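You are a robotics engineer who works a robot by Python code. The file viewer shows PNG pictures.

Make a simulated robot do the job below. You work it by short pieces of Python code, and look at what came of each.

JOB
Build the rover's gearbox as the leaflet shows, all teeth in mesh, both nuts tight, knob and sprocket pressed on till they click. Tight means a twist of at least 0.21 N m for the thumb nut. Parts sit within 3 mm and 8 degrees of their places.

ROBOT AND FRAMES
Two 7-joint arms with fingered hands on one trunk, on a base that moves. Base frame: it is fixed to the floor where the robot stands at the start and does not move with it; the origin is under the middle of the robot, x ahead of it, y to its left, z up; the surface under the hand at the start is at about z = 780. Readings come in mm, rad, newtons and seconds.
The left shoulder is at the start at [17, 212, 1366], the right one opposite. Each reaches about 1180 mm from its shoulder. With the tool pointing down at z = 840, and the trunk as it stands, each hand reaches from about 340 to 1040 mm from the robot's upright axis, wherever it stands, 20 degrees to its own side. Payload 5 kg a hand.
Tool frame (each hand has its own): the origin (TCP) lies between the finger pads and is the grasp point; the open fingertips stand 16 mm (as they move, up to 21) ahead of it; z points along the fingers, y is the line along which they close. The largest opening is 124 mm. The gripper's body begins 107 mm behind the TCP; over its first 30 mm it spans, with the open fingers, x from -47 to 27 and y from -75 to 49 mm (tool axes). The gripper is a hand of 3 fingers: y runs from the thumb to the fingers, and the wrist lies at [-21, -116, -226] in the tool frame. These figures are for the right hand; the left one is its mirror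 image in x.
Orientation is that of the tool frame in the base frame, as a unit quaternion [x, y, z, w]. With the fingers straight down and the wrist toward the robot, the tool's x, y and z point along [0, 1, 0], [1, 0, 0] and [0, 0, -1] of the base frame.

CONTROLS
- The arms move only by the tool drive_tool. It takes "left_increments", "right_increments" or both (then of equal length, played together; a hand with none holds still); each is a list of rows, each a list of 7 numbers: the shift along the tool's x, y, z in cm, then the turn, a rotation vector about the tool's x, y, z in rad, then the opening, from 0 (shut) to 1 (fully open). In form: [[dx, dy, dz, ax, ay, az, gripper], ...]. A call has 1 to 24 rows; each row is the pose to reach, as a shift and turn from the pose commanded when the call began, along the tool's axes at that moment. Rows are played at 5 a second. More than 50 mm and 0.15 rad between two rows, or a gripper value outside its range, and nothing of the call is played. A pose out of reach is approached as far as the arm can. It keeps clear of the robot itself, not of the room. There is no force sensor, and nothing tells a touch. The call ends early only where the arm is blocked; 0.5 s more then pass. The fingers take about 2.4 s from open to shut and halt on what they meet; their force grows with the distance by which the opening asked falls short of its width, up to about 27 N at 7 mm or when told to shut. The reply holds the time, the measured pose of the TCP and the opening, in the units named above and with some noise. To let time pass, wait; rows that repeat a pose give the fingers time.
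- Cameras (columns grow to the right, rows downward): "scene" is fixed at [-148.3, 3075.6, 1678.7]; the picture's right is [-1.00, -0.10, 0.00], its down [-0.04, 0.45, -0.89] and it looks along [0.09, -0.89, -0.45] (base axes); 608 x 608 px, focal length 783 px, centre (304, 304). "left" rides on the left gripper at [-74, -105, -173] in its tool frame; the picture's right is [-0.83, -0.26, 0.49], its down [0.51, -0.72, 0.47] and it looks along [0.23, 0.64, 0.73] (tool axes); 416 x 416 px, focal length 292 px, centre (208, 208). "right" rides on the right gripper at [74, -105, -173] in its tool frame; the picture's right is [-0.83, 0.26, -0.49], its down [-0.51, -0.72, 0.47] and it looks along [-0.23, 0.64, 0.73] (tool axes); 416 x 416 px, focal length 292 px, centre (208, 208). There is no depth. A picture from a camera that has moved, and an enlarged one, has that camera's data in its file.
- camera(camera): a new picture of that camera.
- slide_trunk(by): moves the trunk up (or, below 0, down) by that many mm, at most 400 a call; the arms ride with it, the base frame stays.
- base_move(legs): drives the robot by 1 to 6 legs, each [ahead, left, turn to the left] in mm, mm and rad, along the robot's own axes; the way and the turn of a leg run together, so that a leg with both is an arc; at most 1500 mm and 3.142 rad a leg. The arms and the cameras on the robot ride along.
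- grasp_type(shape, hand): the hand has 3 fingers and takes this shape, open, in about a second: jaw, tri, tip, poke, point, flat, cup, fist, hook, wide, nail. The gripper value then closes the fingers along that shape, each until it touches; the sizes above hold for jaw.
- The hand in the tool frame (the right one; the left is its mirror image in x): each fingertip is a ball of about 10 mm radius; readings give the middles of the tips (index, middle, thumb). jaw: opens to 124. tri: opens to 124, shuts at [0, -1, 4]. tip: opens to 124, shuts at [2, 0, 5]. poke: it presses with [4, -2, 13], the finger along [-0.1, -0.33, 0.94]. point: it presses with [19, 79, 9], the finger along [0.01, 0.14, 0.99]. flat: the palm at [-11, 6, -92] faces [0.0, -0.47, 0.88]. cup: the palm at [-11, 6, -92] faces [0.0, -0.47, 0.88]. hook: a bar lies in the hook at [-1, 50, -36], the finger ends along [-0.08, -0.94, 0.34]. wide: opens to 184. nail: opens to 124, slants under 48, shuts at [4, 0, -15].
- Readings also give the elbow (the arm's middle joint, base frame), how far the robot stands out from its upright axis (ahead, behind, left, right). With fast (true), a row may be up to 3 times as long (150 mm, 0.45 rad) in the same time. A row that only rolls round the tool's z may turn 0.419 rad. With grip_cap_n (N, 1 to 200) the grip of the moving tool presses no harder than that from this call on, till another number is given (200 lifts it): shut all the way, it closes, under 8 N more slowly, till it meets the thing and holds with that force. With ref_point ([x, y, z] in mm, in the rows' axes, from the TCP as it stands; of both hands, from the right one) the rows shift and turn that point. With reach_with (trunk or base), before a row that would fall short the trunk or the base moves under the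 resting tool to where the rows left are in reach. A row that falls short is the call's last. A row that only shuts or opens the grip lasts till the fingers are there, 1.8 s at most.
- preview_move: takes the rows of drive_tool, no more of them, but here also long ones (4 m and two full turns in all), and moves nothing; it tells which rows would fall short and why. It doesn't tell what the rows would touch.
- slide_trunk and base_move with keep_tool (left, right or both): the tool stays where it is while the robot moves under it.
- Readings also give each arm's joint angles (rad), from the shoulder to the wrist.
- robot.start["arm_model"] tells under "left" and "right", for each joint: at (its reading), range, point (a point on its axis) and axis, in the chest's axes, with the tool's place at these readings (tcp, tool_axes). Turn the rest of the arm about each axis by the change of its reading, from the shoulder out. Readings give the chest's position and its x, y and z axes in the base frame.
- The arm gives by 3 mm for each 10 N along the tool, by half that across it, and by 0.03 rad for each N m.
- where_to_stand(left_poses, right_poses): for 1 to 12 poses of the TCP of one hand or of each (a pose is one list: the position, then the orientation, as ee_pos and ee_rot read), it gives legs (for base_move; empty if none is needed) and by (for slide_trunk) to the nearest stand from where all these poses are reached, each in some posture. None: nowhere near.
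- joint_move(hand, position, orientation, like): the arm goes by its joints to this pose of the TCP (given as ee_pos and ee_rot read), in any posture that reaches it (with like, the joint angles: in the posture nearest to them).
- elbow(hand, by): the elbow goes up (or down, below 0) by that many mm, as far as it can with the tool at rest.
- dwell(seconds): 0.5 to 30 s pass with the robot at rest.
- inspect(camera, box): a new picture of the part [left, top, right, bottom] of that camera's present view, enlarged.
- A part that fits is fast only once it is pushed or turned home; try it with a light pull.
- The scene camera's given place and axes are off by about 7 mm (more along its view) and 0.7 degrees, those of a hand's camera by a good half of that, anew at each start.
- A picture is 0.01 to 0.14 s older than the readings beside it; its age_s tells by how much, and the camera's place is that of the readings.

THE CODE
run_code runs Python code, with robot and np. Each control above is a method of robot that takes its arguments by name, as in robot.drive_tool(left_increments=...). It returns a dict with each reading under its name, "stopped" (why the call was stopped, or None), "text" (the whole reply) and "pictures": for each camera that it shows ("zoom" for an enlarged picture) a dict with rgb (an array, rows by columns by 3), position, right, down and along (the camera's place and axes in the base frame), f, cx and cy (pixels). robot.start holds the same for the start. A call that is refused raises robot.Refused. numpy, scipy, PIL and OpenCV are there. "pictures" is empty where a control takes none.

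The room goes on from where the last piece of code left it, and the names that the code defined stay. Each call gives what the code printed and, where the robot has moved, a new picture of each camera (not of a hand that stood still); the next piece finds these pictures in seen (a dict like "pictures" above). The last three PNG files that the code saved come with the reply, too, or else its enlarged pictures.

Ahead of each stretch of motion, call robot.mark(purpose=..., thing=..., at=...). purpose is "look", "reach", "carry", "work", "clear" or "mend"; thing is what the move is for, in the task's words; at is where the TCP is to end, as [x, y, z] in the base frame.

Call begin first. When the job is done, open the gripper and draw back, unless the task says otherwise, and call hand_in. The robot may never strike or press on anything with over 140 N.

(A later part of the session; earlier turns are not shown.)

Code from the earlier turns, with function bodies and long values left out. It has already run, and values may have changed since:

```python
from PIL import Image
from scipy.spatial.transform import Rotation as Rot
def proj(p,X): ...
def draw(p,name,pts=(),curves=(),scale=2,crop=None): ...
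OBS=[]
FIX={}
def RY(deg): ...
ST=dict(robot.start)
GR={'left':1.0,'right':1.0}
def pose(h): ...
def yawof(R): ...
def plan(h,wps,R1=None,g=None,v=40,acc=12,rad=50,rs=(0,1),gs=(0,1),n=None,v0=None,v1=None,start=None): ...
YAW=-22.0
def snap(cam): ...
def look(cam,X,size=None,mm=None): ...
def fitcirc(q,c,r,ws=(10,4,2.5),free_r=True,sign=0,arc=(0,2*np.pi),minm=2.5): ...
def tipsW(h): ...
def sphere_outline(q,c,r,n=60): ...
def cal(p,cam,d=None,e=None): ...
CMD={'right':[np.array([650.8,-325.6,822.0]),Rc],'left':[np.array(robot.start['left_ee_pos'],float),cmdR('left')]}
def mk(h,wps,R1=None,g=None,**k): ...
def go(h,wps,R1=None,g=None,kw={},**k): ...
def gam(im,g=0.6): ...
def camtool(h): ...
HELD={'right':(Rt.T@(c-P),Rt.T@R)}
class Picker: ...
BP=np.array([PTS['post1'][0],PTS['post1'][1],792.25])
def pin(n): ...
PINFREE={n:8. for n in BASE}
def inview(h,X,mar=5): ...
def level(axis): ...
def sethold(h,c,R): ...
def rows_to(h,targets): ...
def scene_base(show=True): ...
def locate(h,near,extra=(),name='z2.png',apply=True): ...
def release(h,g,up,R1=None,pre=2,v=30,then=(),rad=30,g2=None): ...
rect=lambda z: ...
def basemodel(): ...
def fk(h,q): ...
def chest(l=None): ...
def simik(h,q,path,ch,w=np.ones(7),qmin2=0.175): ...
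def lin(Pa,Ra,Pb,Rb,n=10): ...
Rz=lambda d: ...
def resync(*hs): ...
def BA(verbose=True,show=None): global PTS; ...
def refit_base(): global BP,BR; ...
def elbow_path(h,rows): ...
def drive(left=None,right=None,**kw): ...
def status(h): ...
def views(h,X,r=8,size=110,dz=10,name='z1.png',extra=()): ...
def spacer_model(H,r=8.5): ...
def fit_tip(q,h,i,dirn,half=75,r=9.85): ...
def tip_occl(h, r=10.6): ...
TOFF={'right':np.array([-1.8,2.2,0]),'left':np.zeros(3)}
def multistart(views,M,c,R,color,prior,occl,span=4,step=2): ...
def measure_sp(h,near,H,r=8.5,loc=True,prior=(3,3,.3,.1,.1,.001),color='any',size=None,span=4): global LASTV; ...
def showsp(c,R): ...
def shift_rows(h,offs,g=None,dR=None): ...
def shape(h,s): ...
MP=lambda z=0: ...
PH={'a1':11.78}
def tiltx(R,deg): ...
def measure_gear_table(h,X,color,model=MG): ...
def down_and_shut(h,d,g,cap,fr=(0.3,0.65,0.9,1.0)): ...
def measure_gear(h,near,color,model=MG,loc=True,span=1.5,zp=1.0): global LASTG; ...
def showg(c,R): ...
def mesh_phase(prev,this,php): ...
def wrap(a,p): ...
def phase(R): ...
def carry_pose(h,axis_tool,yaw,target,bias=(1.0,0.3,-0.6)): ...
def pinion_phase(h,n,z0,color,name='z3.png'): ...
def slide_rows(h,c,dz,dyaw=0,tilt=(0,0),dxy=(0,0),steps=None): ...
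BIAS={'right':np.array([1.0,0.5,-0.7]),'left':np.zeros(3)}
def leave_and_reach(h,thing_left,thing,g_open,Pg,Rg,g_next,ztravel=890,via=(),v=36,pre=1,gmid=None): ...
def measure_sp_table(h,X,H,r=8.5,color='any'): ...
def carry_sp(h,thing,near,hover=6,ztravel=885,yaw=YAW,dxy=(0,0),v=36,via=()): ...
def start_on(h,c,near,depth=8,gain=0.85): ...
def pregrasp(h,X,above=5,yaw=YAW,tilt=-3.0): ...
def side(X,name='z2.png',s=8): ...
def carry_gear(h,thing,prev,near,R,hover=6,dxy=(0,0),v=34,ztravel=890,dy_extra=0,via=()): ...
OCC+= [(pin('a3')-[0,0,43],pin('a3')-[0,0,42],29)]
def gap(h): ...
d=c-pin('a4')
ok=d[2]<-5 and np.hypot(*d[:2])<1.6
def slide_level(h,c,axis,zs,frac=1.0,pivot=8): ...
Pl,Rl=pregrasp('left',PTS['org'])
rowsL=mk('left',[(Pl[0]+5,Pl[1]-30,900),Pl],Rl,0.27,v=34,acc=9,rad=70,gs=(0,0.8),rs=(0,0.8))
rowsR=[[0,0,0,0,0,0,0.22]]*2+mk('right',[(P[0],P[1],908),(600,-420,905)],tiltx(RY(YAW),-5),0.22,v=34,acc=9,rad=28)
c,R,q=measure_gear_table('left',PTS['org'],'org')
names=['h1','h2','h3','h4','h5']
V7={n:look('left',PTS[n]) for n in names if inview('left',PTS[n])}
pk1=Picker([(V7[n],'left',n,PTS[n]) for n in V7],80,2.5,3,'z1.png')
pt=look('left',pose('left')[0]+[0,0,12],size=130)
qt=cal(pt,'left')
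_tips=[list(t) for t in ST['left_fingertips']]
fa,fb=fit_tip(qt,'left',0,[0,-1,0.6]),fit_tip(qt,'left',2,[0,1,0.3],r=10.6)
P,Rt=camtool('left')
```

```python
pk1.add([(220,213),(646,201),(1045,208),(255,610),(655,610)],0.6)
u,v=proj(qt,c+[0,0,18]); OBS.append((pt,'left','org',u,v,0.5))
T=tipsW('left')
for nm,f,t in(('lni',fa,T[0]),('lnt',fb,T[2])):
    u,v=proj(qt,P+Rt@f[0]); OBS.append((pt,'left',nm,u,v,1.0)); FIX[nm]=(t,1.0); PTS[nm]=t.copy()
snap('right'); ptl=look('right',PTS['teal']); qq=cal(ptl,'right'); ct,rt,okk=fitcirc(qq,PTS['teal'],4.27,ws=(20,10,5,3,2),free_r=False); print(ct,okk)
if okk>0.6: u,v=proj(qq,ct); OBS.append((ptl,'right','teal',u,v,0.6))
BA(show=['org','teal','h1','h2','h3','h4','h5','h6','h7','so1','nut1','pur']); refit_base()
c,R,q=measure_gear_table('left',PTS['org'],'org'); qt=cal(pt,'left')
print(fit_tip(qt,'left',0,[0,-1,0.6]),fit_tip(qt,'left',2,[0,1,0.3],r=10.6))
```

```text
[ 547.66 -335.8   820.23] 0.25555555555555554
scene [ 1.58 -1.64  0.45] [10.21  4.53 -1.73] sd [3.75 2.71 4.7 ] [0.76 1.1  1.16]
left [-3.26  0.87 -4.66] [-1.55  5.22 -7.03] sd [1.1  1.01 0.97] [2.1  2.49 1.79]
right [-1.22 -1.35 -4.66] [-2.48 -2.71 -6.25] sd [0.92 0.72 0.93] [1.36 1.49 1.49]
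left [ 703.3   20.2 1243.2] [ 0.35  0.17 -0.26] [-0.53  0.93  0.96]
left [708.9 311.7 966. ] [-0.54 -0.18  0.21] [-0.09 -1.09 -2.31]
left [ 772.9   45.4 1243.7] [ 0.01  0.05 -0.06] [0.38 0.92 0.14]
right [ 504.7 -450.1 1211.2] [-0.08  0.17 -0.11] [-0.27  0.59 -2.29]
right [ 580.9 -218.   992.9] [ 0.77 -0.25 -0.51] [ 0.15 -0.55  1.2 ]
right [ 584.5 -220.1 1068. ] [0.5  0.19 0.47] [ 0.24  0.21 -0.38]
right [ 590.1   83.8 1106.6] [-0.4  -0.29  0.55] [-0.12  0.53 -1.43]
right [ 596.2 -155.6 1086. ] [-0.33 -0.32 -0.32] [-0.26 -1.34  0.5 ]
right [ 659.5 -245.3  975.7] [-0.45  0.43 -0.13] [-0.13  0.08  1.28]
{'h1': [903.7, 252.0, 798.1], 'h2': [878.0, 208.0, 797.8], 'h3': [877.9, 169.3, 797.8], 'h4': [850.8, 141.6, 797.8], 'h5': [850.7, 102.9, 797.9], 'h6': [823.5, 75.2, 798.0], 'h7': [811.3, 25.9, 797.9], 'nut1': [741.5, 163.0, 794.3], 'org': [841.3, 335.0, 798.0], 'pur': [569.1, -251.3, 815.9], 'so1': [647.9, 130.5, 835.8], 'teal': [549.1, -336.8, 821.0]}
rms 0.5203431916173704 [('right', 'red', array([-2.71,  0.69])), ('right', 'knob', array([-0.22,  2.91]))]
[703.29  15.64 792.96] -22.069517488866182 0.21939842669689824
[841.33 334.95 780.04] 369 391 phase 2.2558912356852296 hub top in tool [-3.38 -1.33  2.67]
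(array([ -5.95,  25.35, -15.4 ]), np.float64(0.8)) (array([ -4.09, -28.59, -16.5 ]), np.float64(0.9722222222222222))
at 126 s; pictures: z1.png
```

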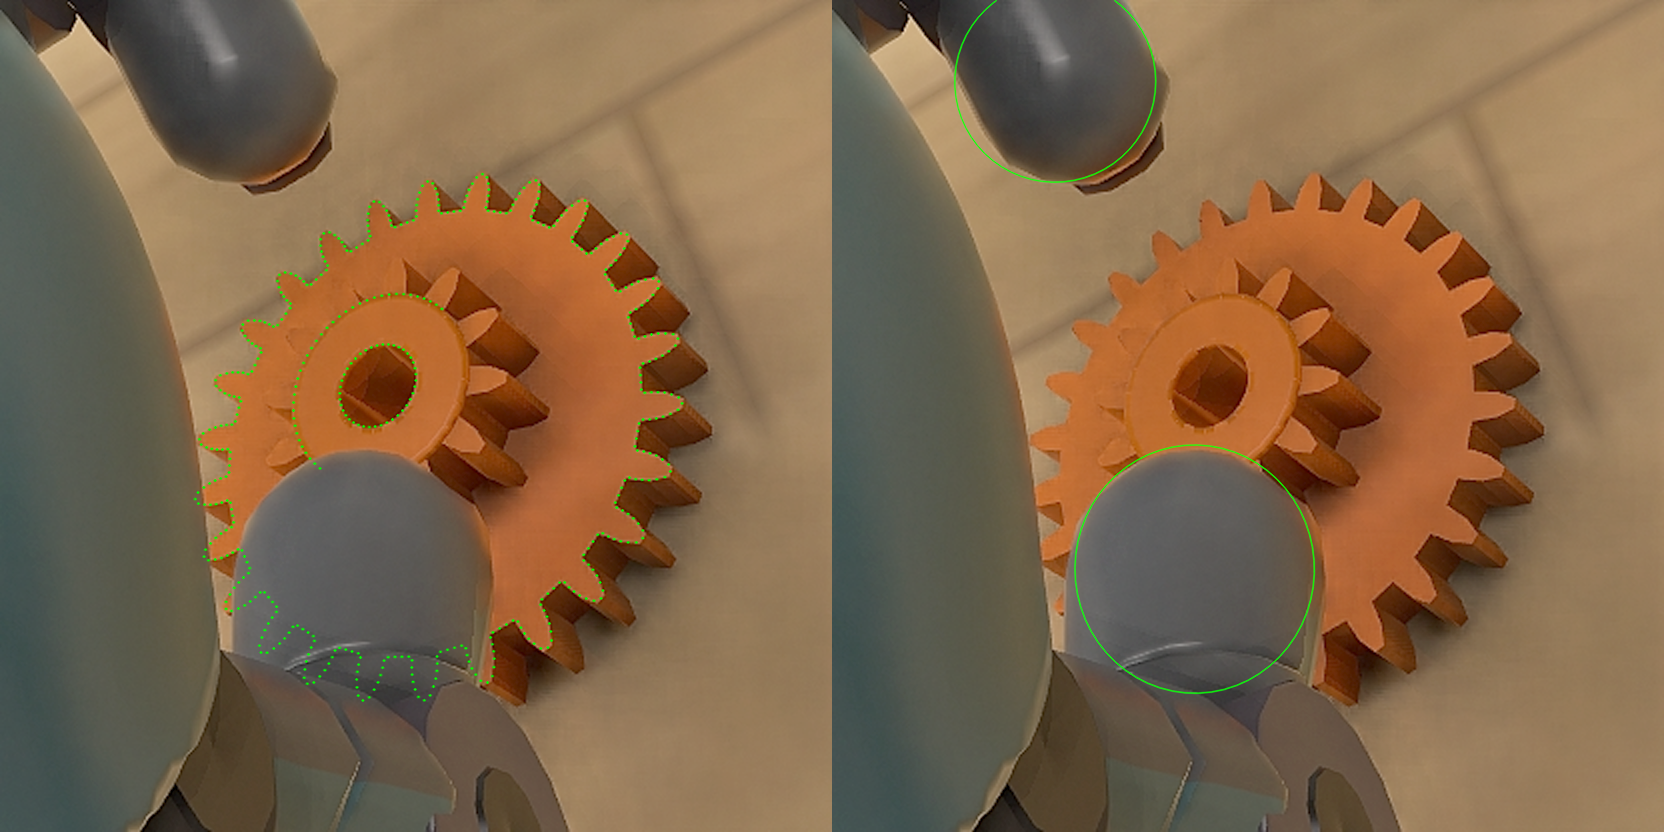

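```python
ZT=780.0; ZB=BP[2]+1.0; TOFF['left']=np.array([-1.2,-1.7,0]); TOFF['right']=np.array([-0.8,0.8,0])
down_and_shut('left',[1.3,0.8,16.0],0.27,7,fr=(0.25,0.6,0.87,1.0))
c,R,q=measure_gear_table('left',PTS['org'],'org'); sethold('left',c,R); side(c)
```

```text
left t 128.0 P [844.9 336.3 785.2] err [ 0.4  -1.75  1.55] yaw -21.86 z-axis [ 52.8 -17.4] open 21.2 tips [[-4.8, 18.0, -14.5], [12.5, -5.0, -64.6], [-2.7, -22.8, -16.8]] elbow-wall 204
[842.82 333.33 780.03] 243 268 phase 7.141701265448097 hub top in tool [ -3.49  -0.11 -12.87]
in tool [-3.55 -1.11  5.1 ] [   3.46   50.19 -998.73]
at 128 s; pictures: scene, left, z1.png, z2.png
```

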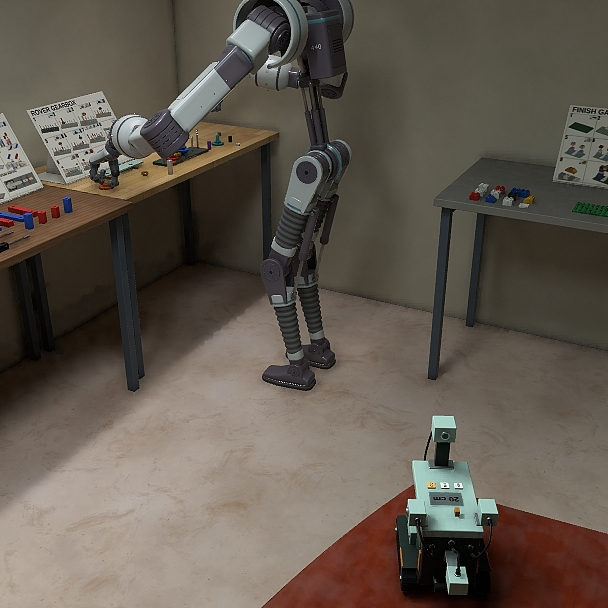

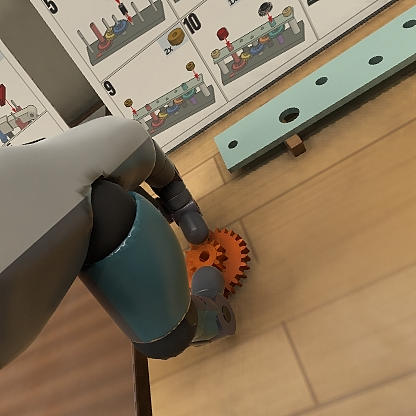

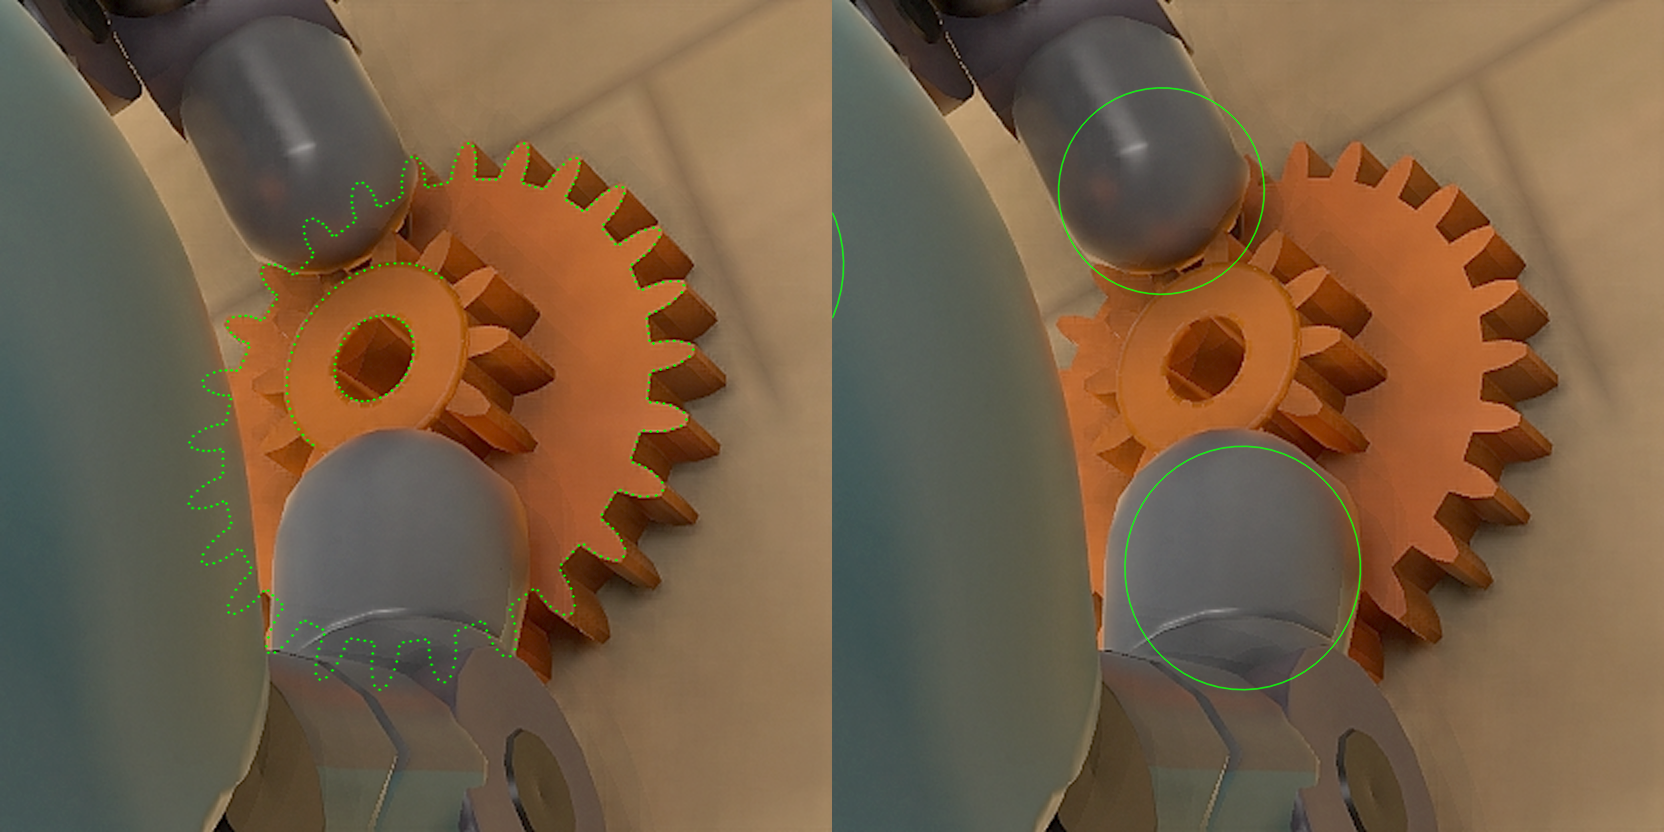

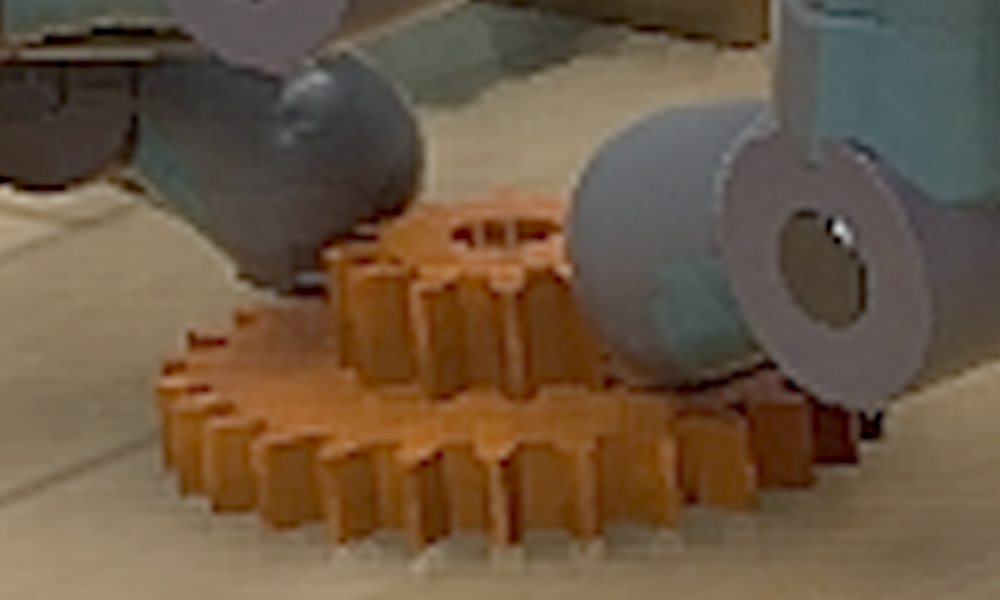

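```python
robot.mark(purpose='carry',thing='orange gear',at=(pin('a4')+[0,0,-32]).tolist())
drive(left=shift_rows('left',[[0,0,z] for z in (1,4,9,14)])); status('left')
c,R=measure_gear('left',None,'org',loc=False,zp=3,span=2)
want=mesh_phase('a3','a4',PH['a3']); dy=wrap(want-phase(R),360/26); print(want,dy)
Pg,Rg=carry_pose('left',HELD['left'][1][:,2],yawof(pose('left')[1])+dy,pin('a4')+[0,0,6],BIAS['left']); P=CMD['left'][0]
rows=mk('left',[(P[0],P[1],910),(Pg[0],Pg[1],910),Pg],Rg,v=38,acc=7,rad=32,rs=(0.1,0.8)); print(len(rows)); print(robot.preview_move(left_increments=rows)['text']); print(elbow_path('left',rows)[-1])
```

```text
left t 129.3 P [844.5 338.5 797.4] err [ 0.    0.45 -0.25] yaw -21.86 z-axis [ 52.8 -17.4] open 18.4 tips [[-5.2, 18.8, -14.2], [12.4, -3.0, -70.2], [-2.9, -21.4, -16.3]] elbow-wall 204
hand only [841.21 333.89 790.83] [-19.31   5.43] 274 285 phase 8.99
in tool [-5.53 -1.7   6.46] [   1.36   35.55 -999.37]
9.777753701161444 0.7937251642489827
22
every row is in reach
left fingertips at the last pose, as now bent (base frame): [[669.0, -140.0, 887.0], [653.0, -115.0, 942.0], [632.0, -123.0, 887.0]]
(array([ 1.17,  0.18, -1.46,  1.59,  0.33, -1.47,  1.43]), array([ 600.82,  374.67, 1107.92]))
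at 129 s; pictures: scene, left, z1.png
```

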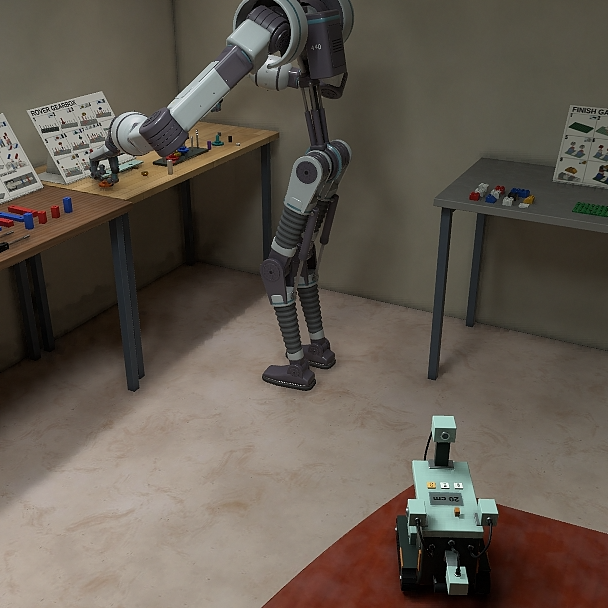

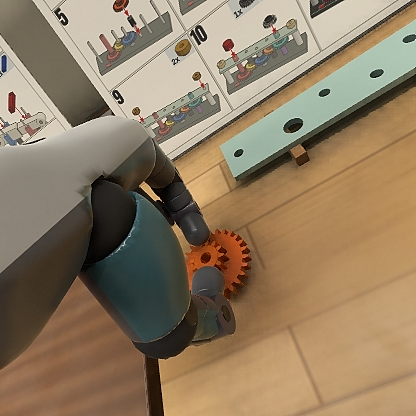

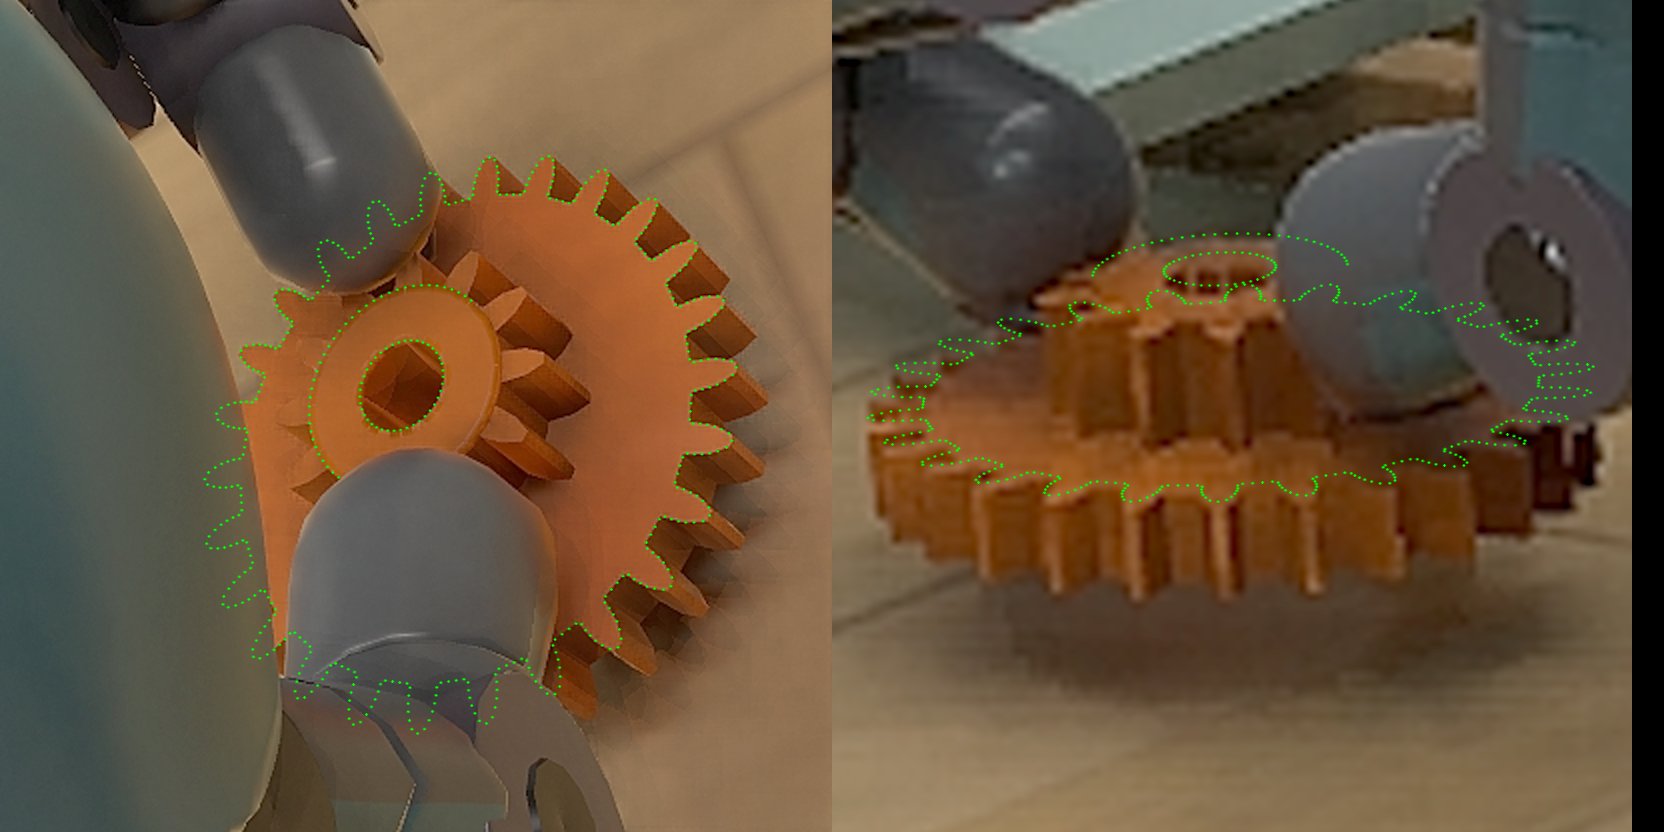

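```python
PINFREE['a4']=30
drive(left=rows); status('left')
c,R=measure_gear('left','a4','org',zp=2)
```

```text
left t 134.1 P [ 654.3 -129.3  872. ] err [ 0.4  -0.3  -0.18] yaw -21.19 z-axis [ 31.2 -10.1] open 18.4 tips [[-5.2, 18.8, -14.2], [12.6, -2.9, -71.3], [-2.9, -21.4, -16.3]] elbow-wall 204
base seen off by [-1.22 -0.15 -0.92] [ 0.98 -0.78  0.16] 483 527
tool vs command [ 1.64 -0.13  0.72] [ 0.45  3.24 -2.26]
hand only [ 0.38 -0.34  6.88] [ 3.54 -0.3 ] 287 298 phase 9.82
in tool [-6.17 -2.79  6.98] [   1.61   35.78 -999.36]
at 134 s; pictures: scene, left, z1.png
```

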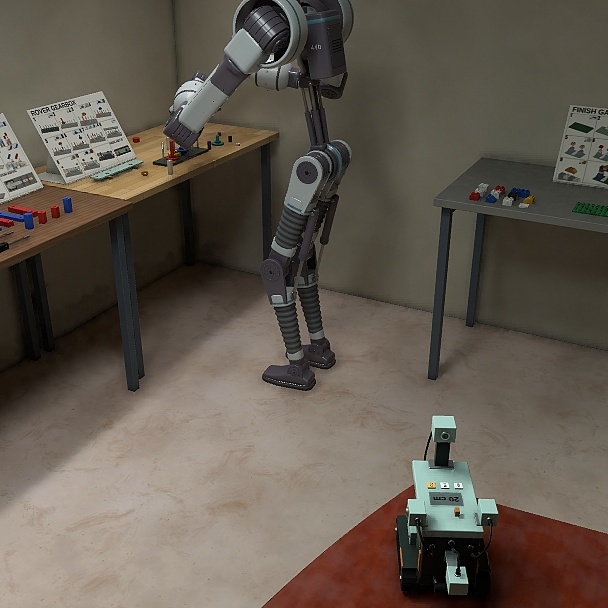

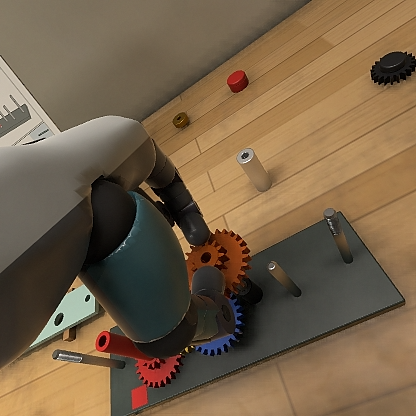

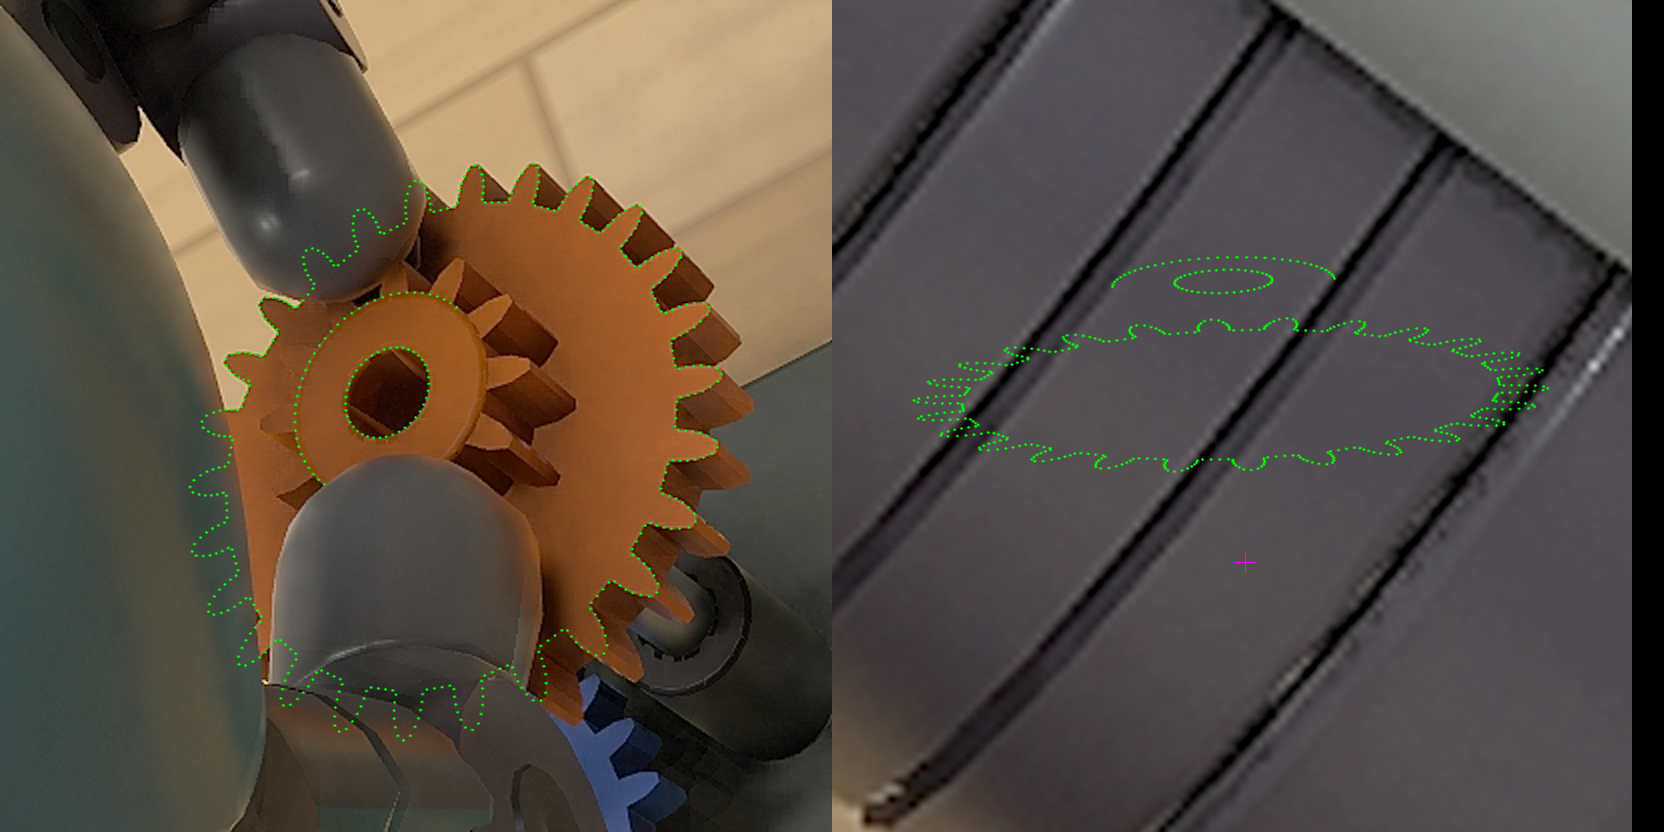

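```python
import inspect as _i
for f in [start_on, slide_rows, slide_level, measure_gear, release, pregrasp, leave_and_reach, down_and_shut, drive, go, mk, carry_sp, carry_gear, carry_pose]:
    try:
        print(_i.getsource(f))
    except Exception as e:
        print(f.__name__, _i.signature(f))
print(c,R)
status()
```

```text
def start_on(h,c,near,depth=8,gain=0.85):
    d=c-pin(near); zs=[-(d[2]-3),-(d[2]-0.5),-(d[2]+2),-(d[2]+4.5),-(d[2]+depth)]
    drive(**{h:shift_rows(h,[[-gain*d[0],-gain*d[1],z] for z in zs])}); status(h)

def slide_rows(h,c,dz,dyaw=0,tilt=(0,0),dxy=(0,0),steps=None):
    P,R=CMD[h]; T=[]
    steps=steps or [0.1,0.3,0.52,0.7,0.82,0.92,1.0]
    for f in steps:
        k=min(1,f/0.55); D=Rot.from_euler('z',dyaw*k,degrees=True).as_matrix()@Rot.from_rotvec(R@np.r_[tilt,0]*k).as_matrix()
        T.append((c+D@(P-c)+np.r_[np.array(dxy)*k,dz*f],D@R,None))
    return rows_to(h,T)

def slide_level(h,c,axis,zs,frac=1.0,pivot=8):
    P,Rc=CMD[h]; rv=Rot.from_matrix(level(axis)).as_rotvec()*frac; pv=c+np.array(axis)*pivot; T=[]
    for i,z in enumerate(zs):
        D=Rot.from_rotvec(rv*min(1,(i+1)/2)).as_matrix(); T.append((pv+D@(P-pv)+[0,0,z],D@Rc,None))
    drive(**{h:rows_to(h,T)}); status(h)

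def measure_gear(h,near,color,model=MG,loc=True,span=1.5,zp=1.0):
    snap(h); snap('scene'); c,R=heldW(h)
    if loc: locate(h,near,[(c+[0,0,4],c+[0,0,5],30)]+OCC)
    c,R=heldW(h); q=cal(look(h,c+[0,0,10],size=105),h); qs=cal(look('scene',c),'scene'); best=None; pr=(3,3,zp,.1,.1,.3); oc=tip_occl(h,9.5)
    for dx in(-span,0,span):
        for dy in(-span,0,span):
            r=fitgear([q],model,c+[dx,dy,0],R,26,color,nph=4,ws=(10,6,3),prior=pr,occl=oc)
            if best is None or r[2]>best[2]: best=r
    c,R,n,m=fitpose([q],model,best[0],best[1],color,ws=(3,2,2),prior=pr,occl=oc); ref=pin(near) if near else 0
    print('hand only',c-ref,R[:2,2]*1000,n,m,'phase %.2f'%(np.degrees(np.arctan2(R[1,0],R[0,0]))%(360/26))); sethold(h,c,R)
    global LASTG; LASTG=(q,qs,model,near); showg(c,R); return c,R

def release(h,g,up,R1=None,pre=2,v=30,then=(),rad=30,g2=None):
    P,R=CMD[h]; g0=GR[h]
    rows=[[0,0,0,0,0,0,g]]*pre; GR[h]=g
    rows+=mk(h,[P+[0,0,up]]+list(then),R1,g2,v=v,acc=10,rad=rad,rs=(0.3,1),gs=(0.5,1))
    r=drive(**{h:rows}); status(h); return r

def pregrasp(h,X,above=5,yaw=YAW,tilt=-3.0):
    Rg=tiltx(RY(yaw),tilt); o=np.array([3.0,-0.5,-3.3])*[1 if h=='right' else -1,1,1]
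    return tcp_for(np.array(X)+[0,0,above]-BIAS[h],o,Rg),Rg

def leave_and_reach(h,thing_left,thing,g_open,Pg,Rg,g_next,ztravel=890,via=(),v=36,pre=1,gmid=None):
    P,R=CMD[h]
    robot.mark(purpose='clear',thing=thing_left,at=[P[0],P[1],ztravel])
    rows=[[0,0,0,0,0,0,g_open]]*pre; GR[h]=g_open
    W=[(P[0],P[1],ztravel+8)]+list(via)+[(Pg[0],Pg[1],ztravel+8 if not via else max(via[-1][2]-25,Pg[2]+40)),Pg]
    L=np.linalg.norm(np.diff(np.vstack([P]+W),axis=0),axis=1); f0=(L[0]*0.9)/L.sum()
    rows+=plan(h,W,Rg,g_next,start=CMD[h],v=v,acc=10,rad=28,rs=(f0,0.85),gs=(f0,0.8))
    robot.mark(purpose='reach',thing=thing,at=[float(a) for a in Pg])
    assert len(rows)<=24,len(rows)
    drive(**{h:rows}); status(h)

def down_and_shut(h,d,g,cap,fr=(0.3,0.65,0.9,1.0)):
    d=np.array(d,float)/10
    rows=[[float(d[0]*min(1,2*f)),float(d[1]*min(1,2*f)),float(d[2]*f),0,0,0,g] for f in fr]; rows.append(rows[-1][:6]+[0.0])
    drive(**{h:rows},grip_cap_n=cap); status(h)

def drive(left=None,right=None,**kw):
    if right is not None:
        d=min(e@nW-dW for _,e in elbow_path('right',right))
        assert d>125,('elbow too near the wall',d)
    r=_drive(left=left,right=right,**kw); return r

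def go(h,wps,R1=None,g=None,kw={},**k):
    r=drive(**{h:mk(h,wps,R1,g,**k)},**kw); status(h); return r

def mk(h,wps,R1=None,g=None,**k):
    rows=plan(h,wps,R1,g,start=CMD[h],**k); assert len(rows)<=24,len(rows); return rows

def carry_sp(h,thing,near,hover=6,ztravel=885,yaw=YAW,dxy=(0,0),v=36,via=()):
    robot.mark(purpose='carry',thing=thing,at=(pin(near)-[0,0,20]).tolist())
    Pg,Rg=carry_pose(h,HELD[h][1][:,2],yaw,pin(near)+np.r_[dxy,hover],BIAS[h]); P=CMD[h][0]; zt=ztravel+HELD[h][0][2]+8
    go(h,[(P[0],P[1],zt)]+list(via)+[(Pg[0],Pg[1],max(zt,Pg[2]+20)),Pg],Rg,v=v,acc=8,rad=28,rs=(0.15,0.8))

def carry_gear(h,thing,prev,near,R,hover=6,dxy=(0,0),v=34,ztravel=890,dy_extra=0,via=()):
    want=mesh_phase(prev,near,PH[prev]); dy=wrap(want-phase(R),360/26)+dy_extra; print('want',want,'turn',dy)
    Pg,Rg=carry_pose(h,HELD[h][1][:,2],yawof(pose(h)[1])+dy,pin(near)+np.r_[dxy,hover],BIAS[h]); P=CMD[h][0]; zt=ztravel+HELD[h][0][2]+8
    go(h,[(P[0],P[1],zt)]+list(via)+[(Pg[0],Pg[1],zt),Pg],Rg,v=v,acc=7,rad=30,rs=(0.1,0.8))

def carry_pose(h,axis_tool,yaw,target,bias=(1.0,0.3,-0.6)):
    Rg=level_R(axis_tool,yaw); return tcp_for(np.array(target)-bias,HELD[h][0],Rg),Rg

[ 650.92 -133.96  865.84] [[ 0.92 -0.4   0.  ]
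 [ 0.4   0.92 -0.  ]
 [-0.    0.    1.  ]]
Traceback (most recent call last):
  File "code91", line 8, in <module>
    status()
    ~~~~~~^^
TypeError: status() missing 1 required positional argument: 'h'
at 134 s; pictures: none, as the robot has not moved
```

```python
start_on('left',c+[0.3,0.2,-0.6],'a4')
c,R=measure_gear('left','a4','org',zp=2)
```

```text
left t 135.6 P [ 654.3 -127.6  857.4] err [ 0.98  1.29 -0.51] yaw -21.19 z-axis [ 31.2 -10.1] open 19.3 tips [[-4.6, 17.0, -14.5], [12.5, -2.8, -69.3], [-2.9, -21.4, -16.3]] elbow-wall 204
base seen off by [-1.29 -0.57  0.6 ] [ 1.73 -1.79 -2.12] 443 457
tool vs command [ 2.25  1.86 -1.13] [-0.31  4.24  0.01]
hand only [-0.08 -0.08 -8.34] [-35.95  33.98] 280 288 phase 8.17
in tool [-8.07 -2.56  6.08] [  18.34  -14.07 -999.73]
at 136 s; pictures: scene, left, z1.png
```

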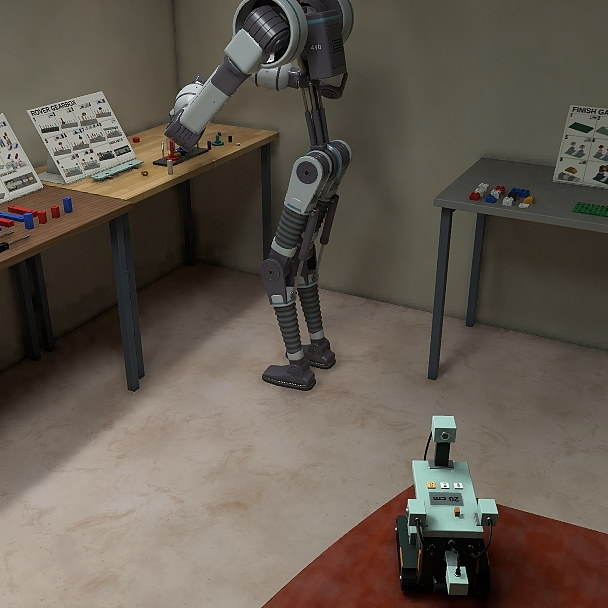

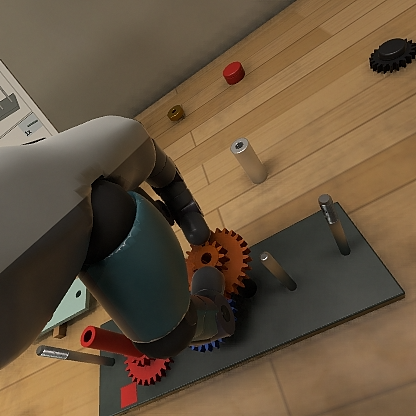

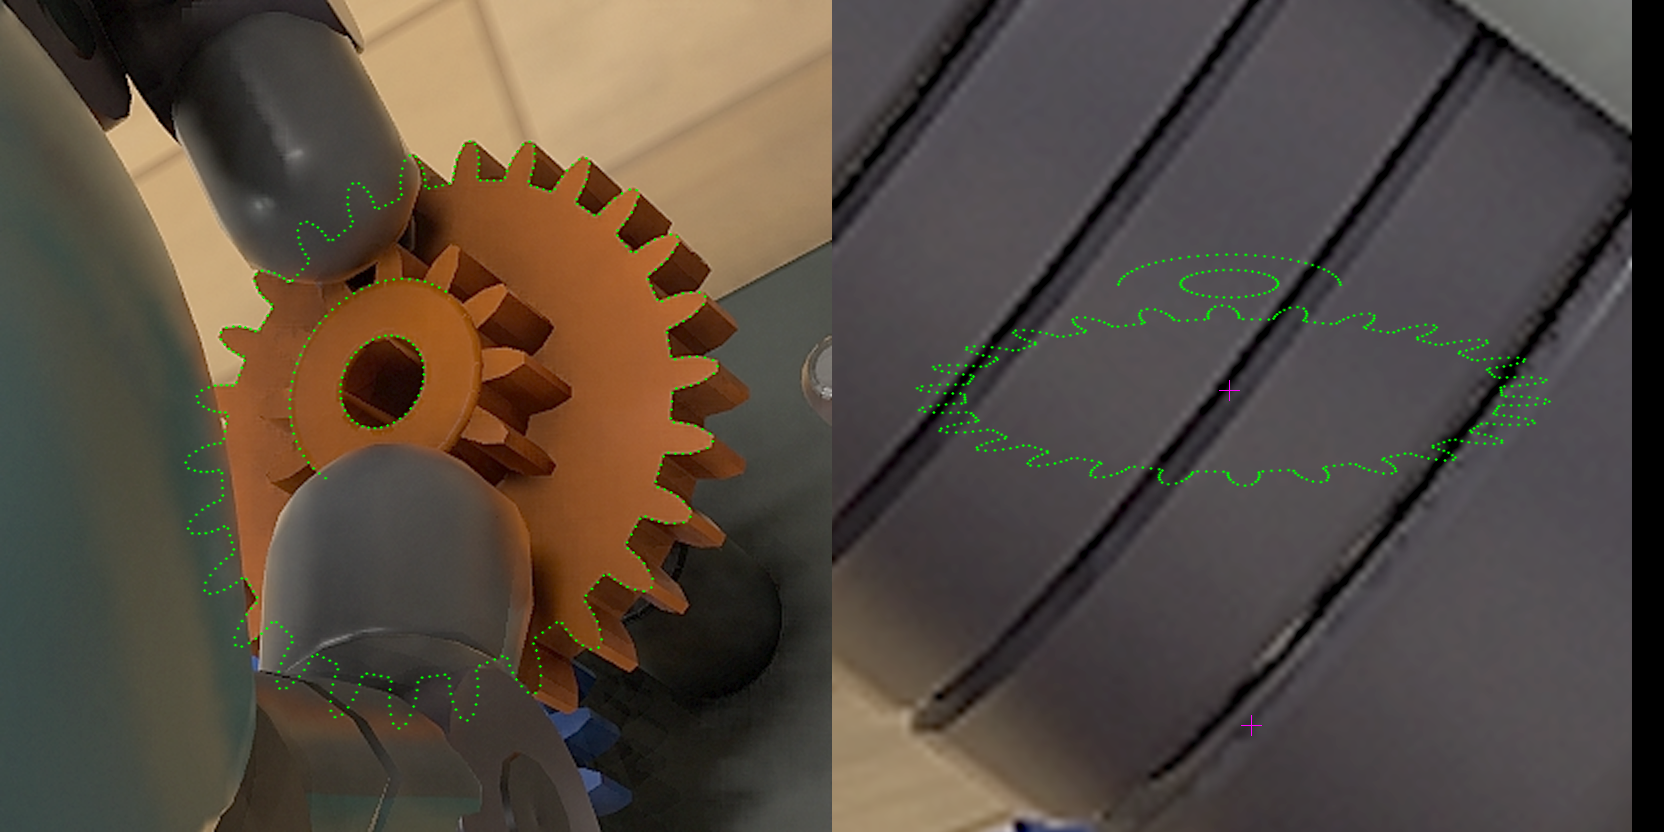

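```python
d=c-pin('a4'); want=mesh_phase('a3','a4',PH['a3']); dy=wrap(want-phase(R),360/26)
rv=Rot.from_matrix(level(R[:,2])).as_rotvec(); tl=(CMD['left'][1].T@rv)[:2]*0.7
print(d,want,dy,tl)
drive(left=slide_rows('left',c+[0,0,14],-37.4-d[2],dy,tilt=tl)); status('left')
c,R=measure_gear('left','a4','org',zp=2)
```

```text
[-0.08 -0.08 -8.34] 9.777753701161444 1.6381081571366494 [0.03 0.01]
left t 137.4 P [ 653.3 -128.3  828.7] err [ 0.3   0.35 -0.19] yaw -19.54 z-axis [ 9.6 14.1] open 18.1 tips [[-5.8, 17.6, -14.0], [12.6, -3.6, -65.5], [-2.9, -21.4, -16.3]] elbow-wall 204
base seen off by [-0.29  0.89 -0.71] [ 0.31 -0.65 -3.08] 381 396
tool vs command [ 0.56 -0.54  0.51] [ 1.32 -0.79  0.95]
hand only [ -0.47  -0.44 -36.96] [15.59 21.12] 244 254 phase 9.80
in tool [-5.87 -1.7   7.31] [  41.1    11.52 -999.09]
at 137 s; pictures: scene, left, z1.png
```

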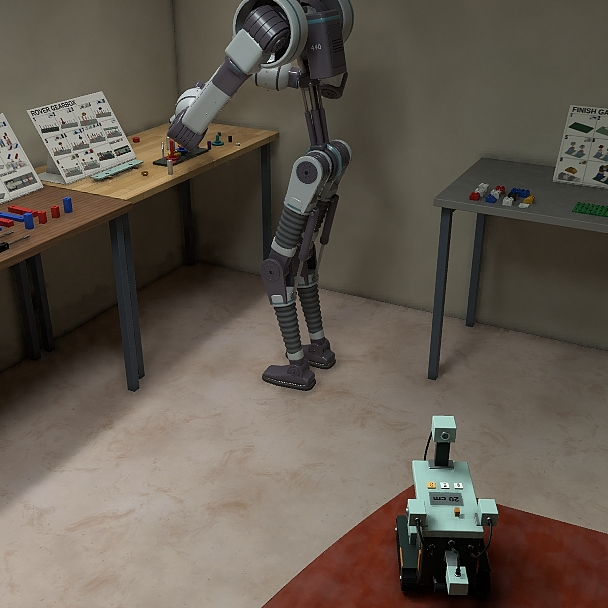

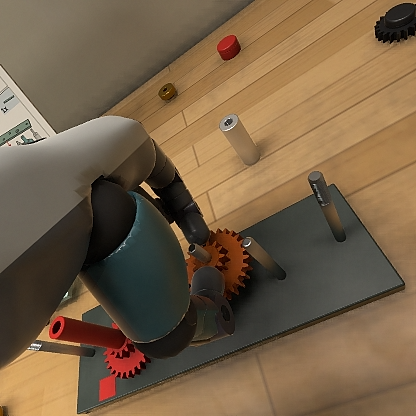

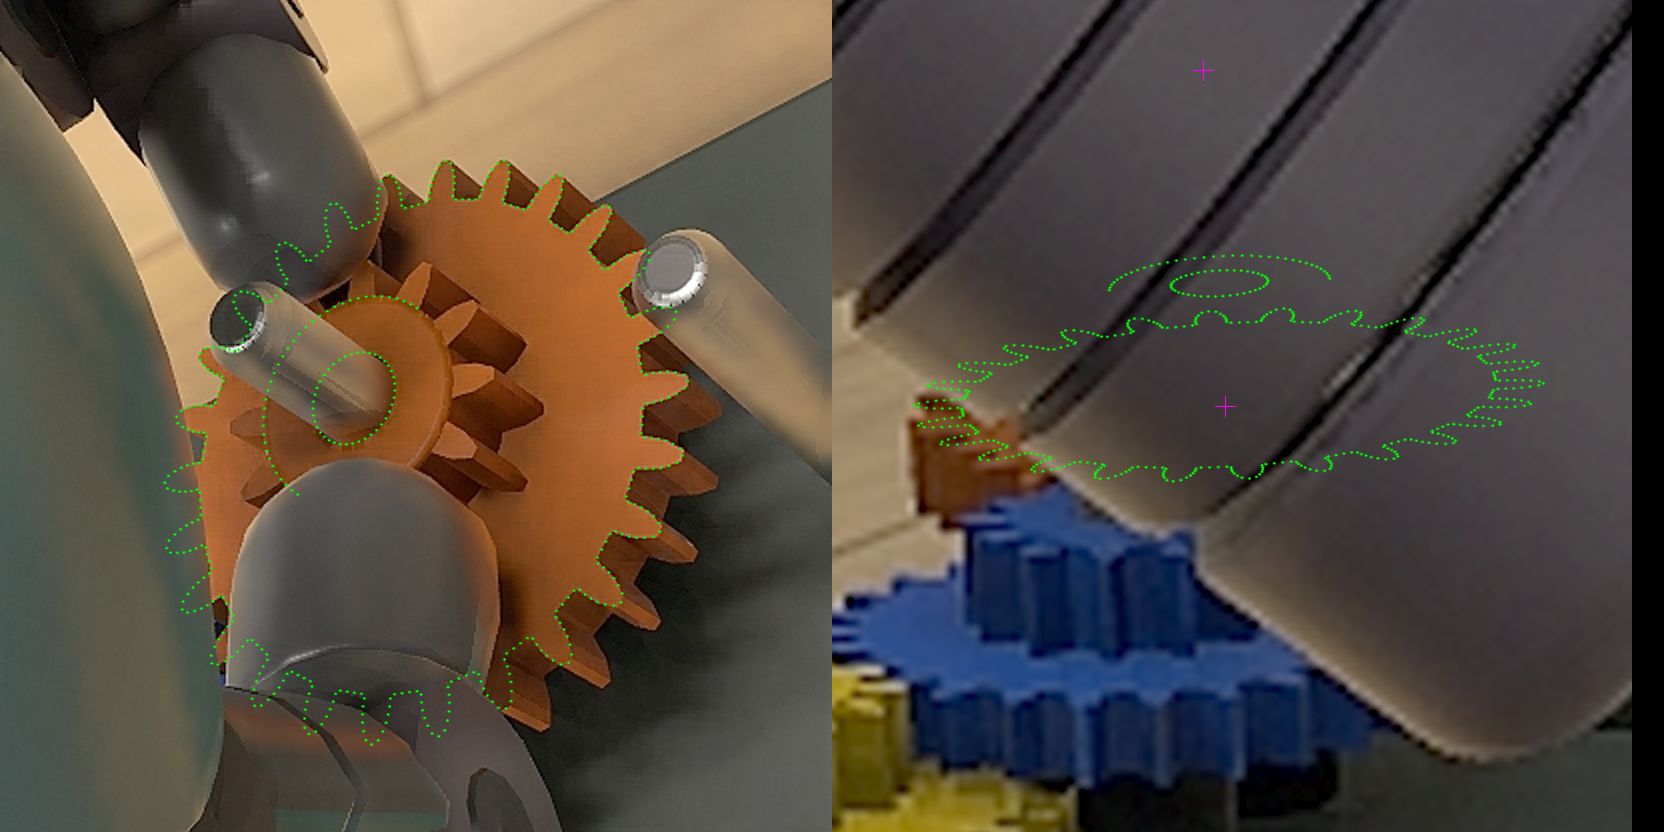

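```python
PINFREE['a4']=48; OCC.append((np.r_[pin('a4')[:2],824.2],np.r_[pin('a4')[:2],825.2],29))
def leave_rows(h,g_open,Pg,Rg,g_next,ztravel=890,via=(),v=36,pre=1):
    P,R=CMD[h]; rows=[[0,0,0,0,0,0,g_open]]*pre; GR[h]=g_open
    W=[(P[0],P[1],ztravel+8)]+list(via)+[(Pg[0],Pg[1],ztravel+8 if not via else max(via[-1][2]-25,Pg[2]+40)),Pg]
    L=np.linalg.norm(np.diff(np.vstack([P]+W),axis=0),axis=1); f0=(L[0]*0.9)/L.sum()
    rows+=plan(h,W,Rg,g_next,start=CMD[h],v=v,acc=10,rad=28,rs=(f0,0.85),gs=(f0,0.8)); assert len(rows)<=24; return rows
PgL,RgL=pregrasp('left',PTS['so1'],above=6,tilt=-5); PgR,RgR=pregrasp('right',PTS['pur'],above=5,tilt=-5)
rl=leave_rows('left',0.3,PgL,RgL,0.25)
P=CMD['right'][0]; rr=mk('right',[(PgR[0]-6,PgR[1]-14,885),PgR],RgR,0.22,v=22,acc=6,rad=45)
hold=[0,0,0,0,0,0,GR['right']]; k=max(0,len(rl)-len(rr)); rr=[hold]*k+rr
print(len(rl),k,PgL,PgR)
robot.mark(purpose='reach',thing='purple spacer (left hand clears the orange gear toward the standoff)',at=PgR.tolist())
drive(left=rl,right=rr); status('left'); status('right')
c,R,t,tm=measure_sp_table('right',PTS['pur'],36)
side(pin('a4')-[0,0,40])
```

```text
15 2 [649.71 132.95 839.27] [ 567.57 -255.19  818.68]
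left t 141.8 P [649.9 133.9 839.6] err [0.19 0.95 0.33] yaw -21.85 z-axis [ 77.2 -32.2] open 30.5 tips [[-4.1, 25.8, -14.4], [12.9, -4.1, -57.0], [-3.0, -25.5, -17.0]] elbow-wall 245
right t 141.8 P [ 568.3 -254.7  816.9] err [ 0.73  0.49 -1.78] yaw -22.22 z-axis [ 83.8 -28. ] open 27.4 tips [[4.2, 23.4, -14.0], [-13.5, -5.2, -57.3], [3.4, -25.1, -17.2]] elbow-wall 245
[ 568.23 -250.56  779.93] 148 156 top in tool [ 3.8  -1.71  0.85]
tips (array([  5.14,  23.47, -14.  ]), np.float64(0.8461538461538461)) (array([  2.97, -24.22, -17.2 ]), np.float64(0.8888888888888888))
at 142 s; pictures: scene, right, left, z1.png, z2.png
```

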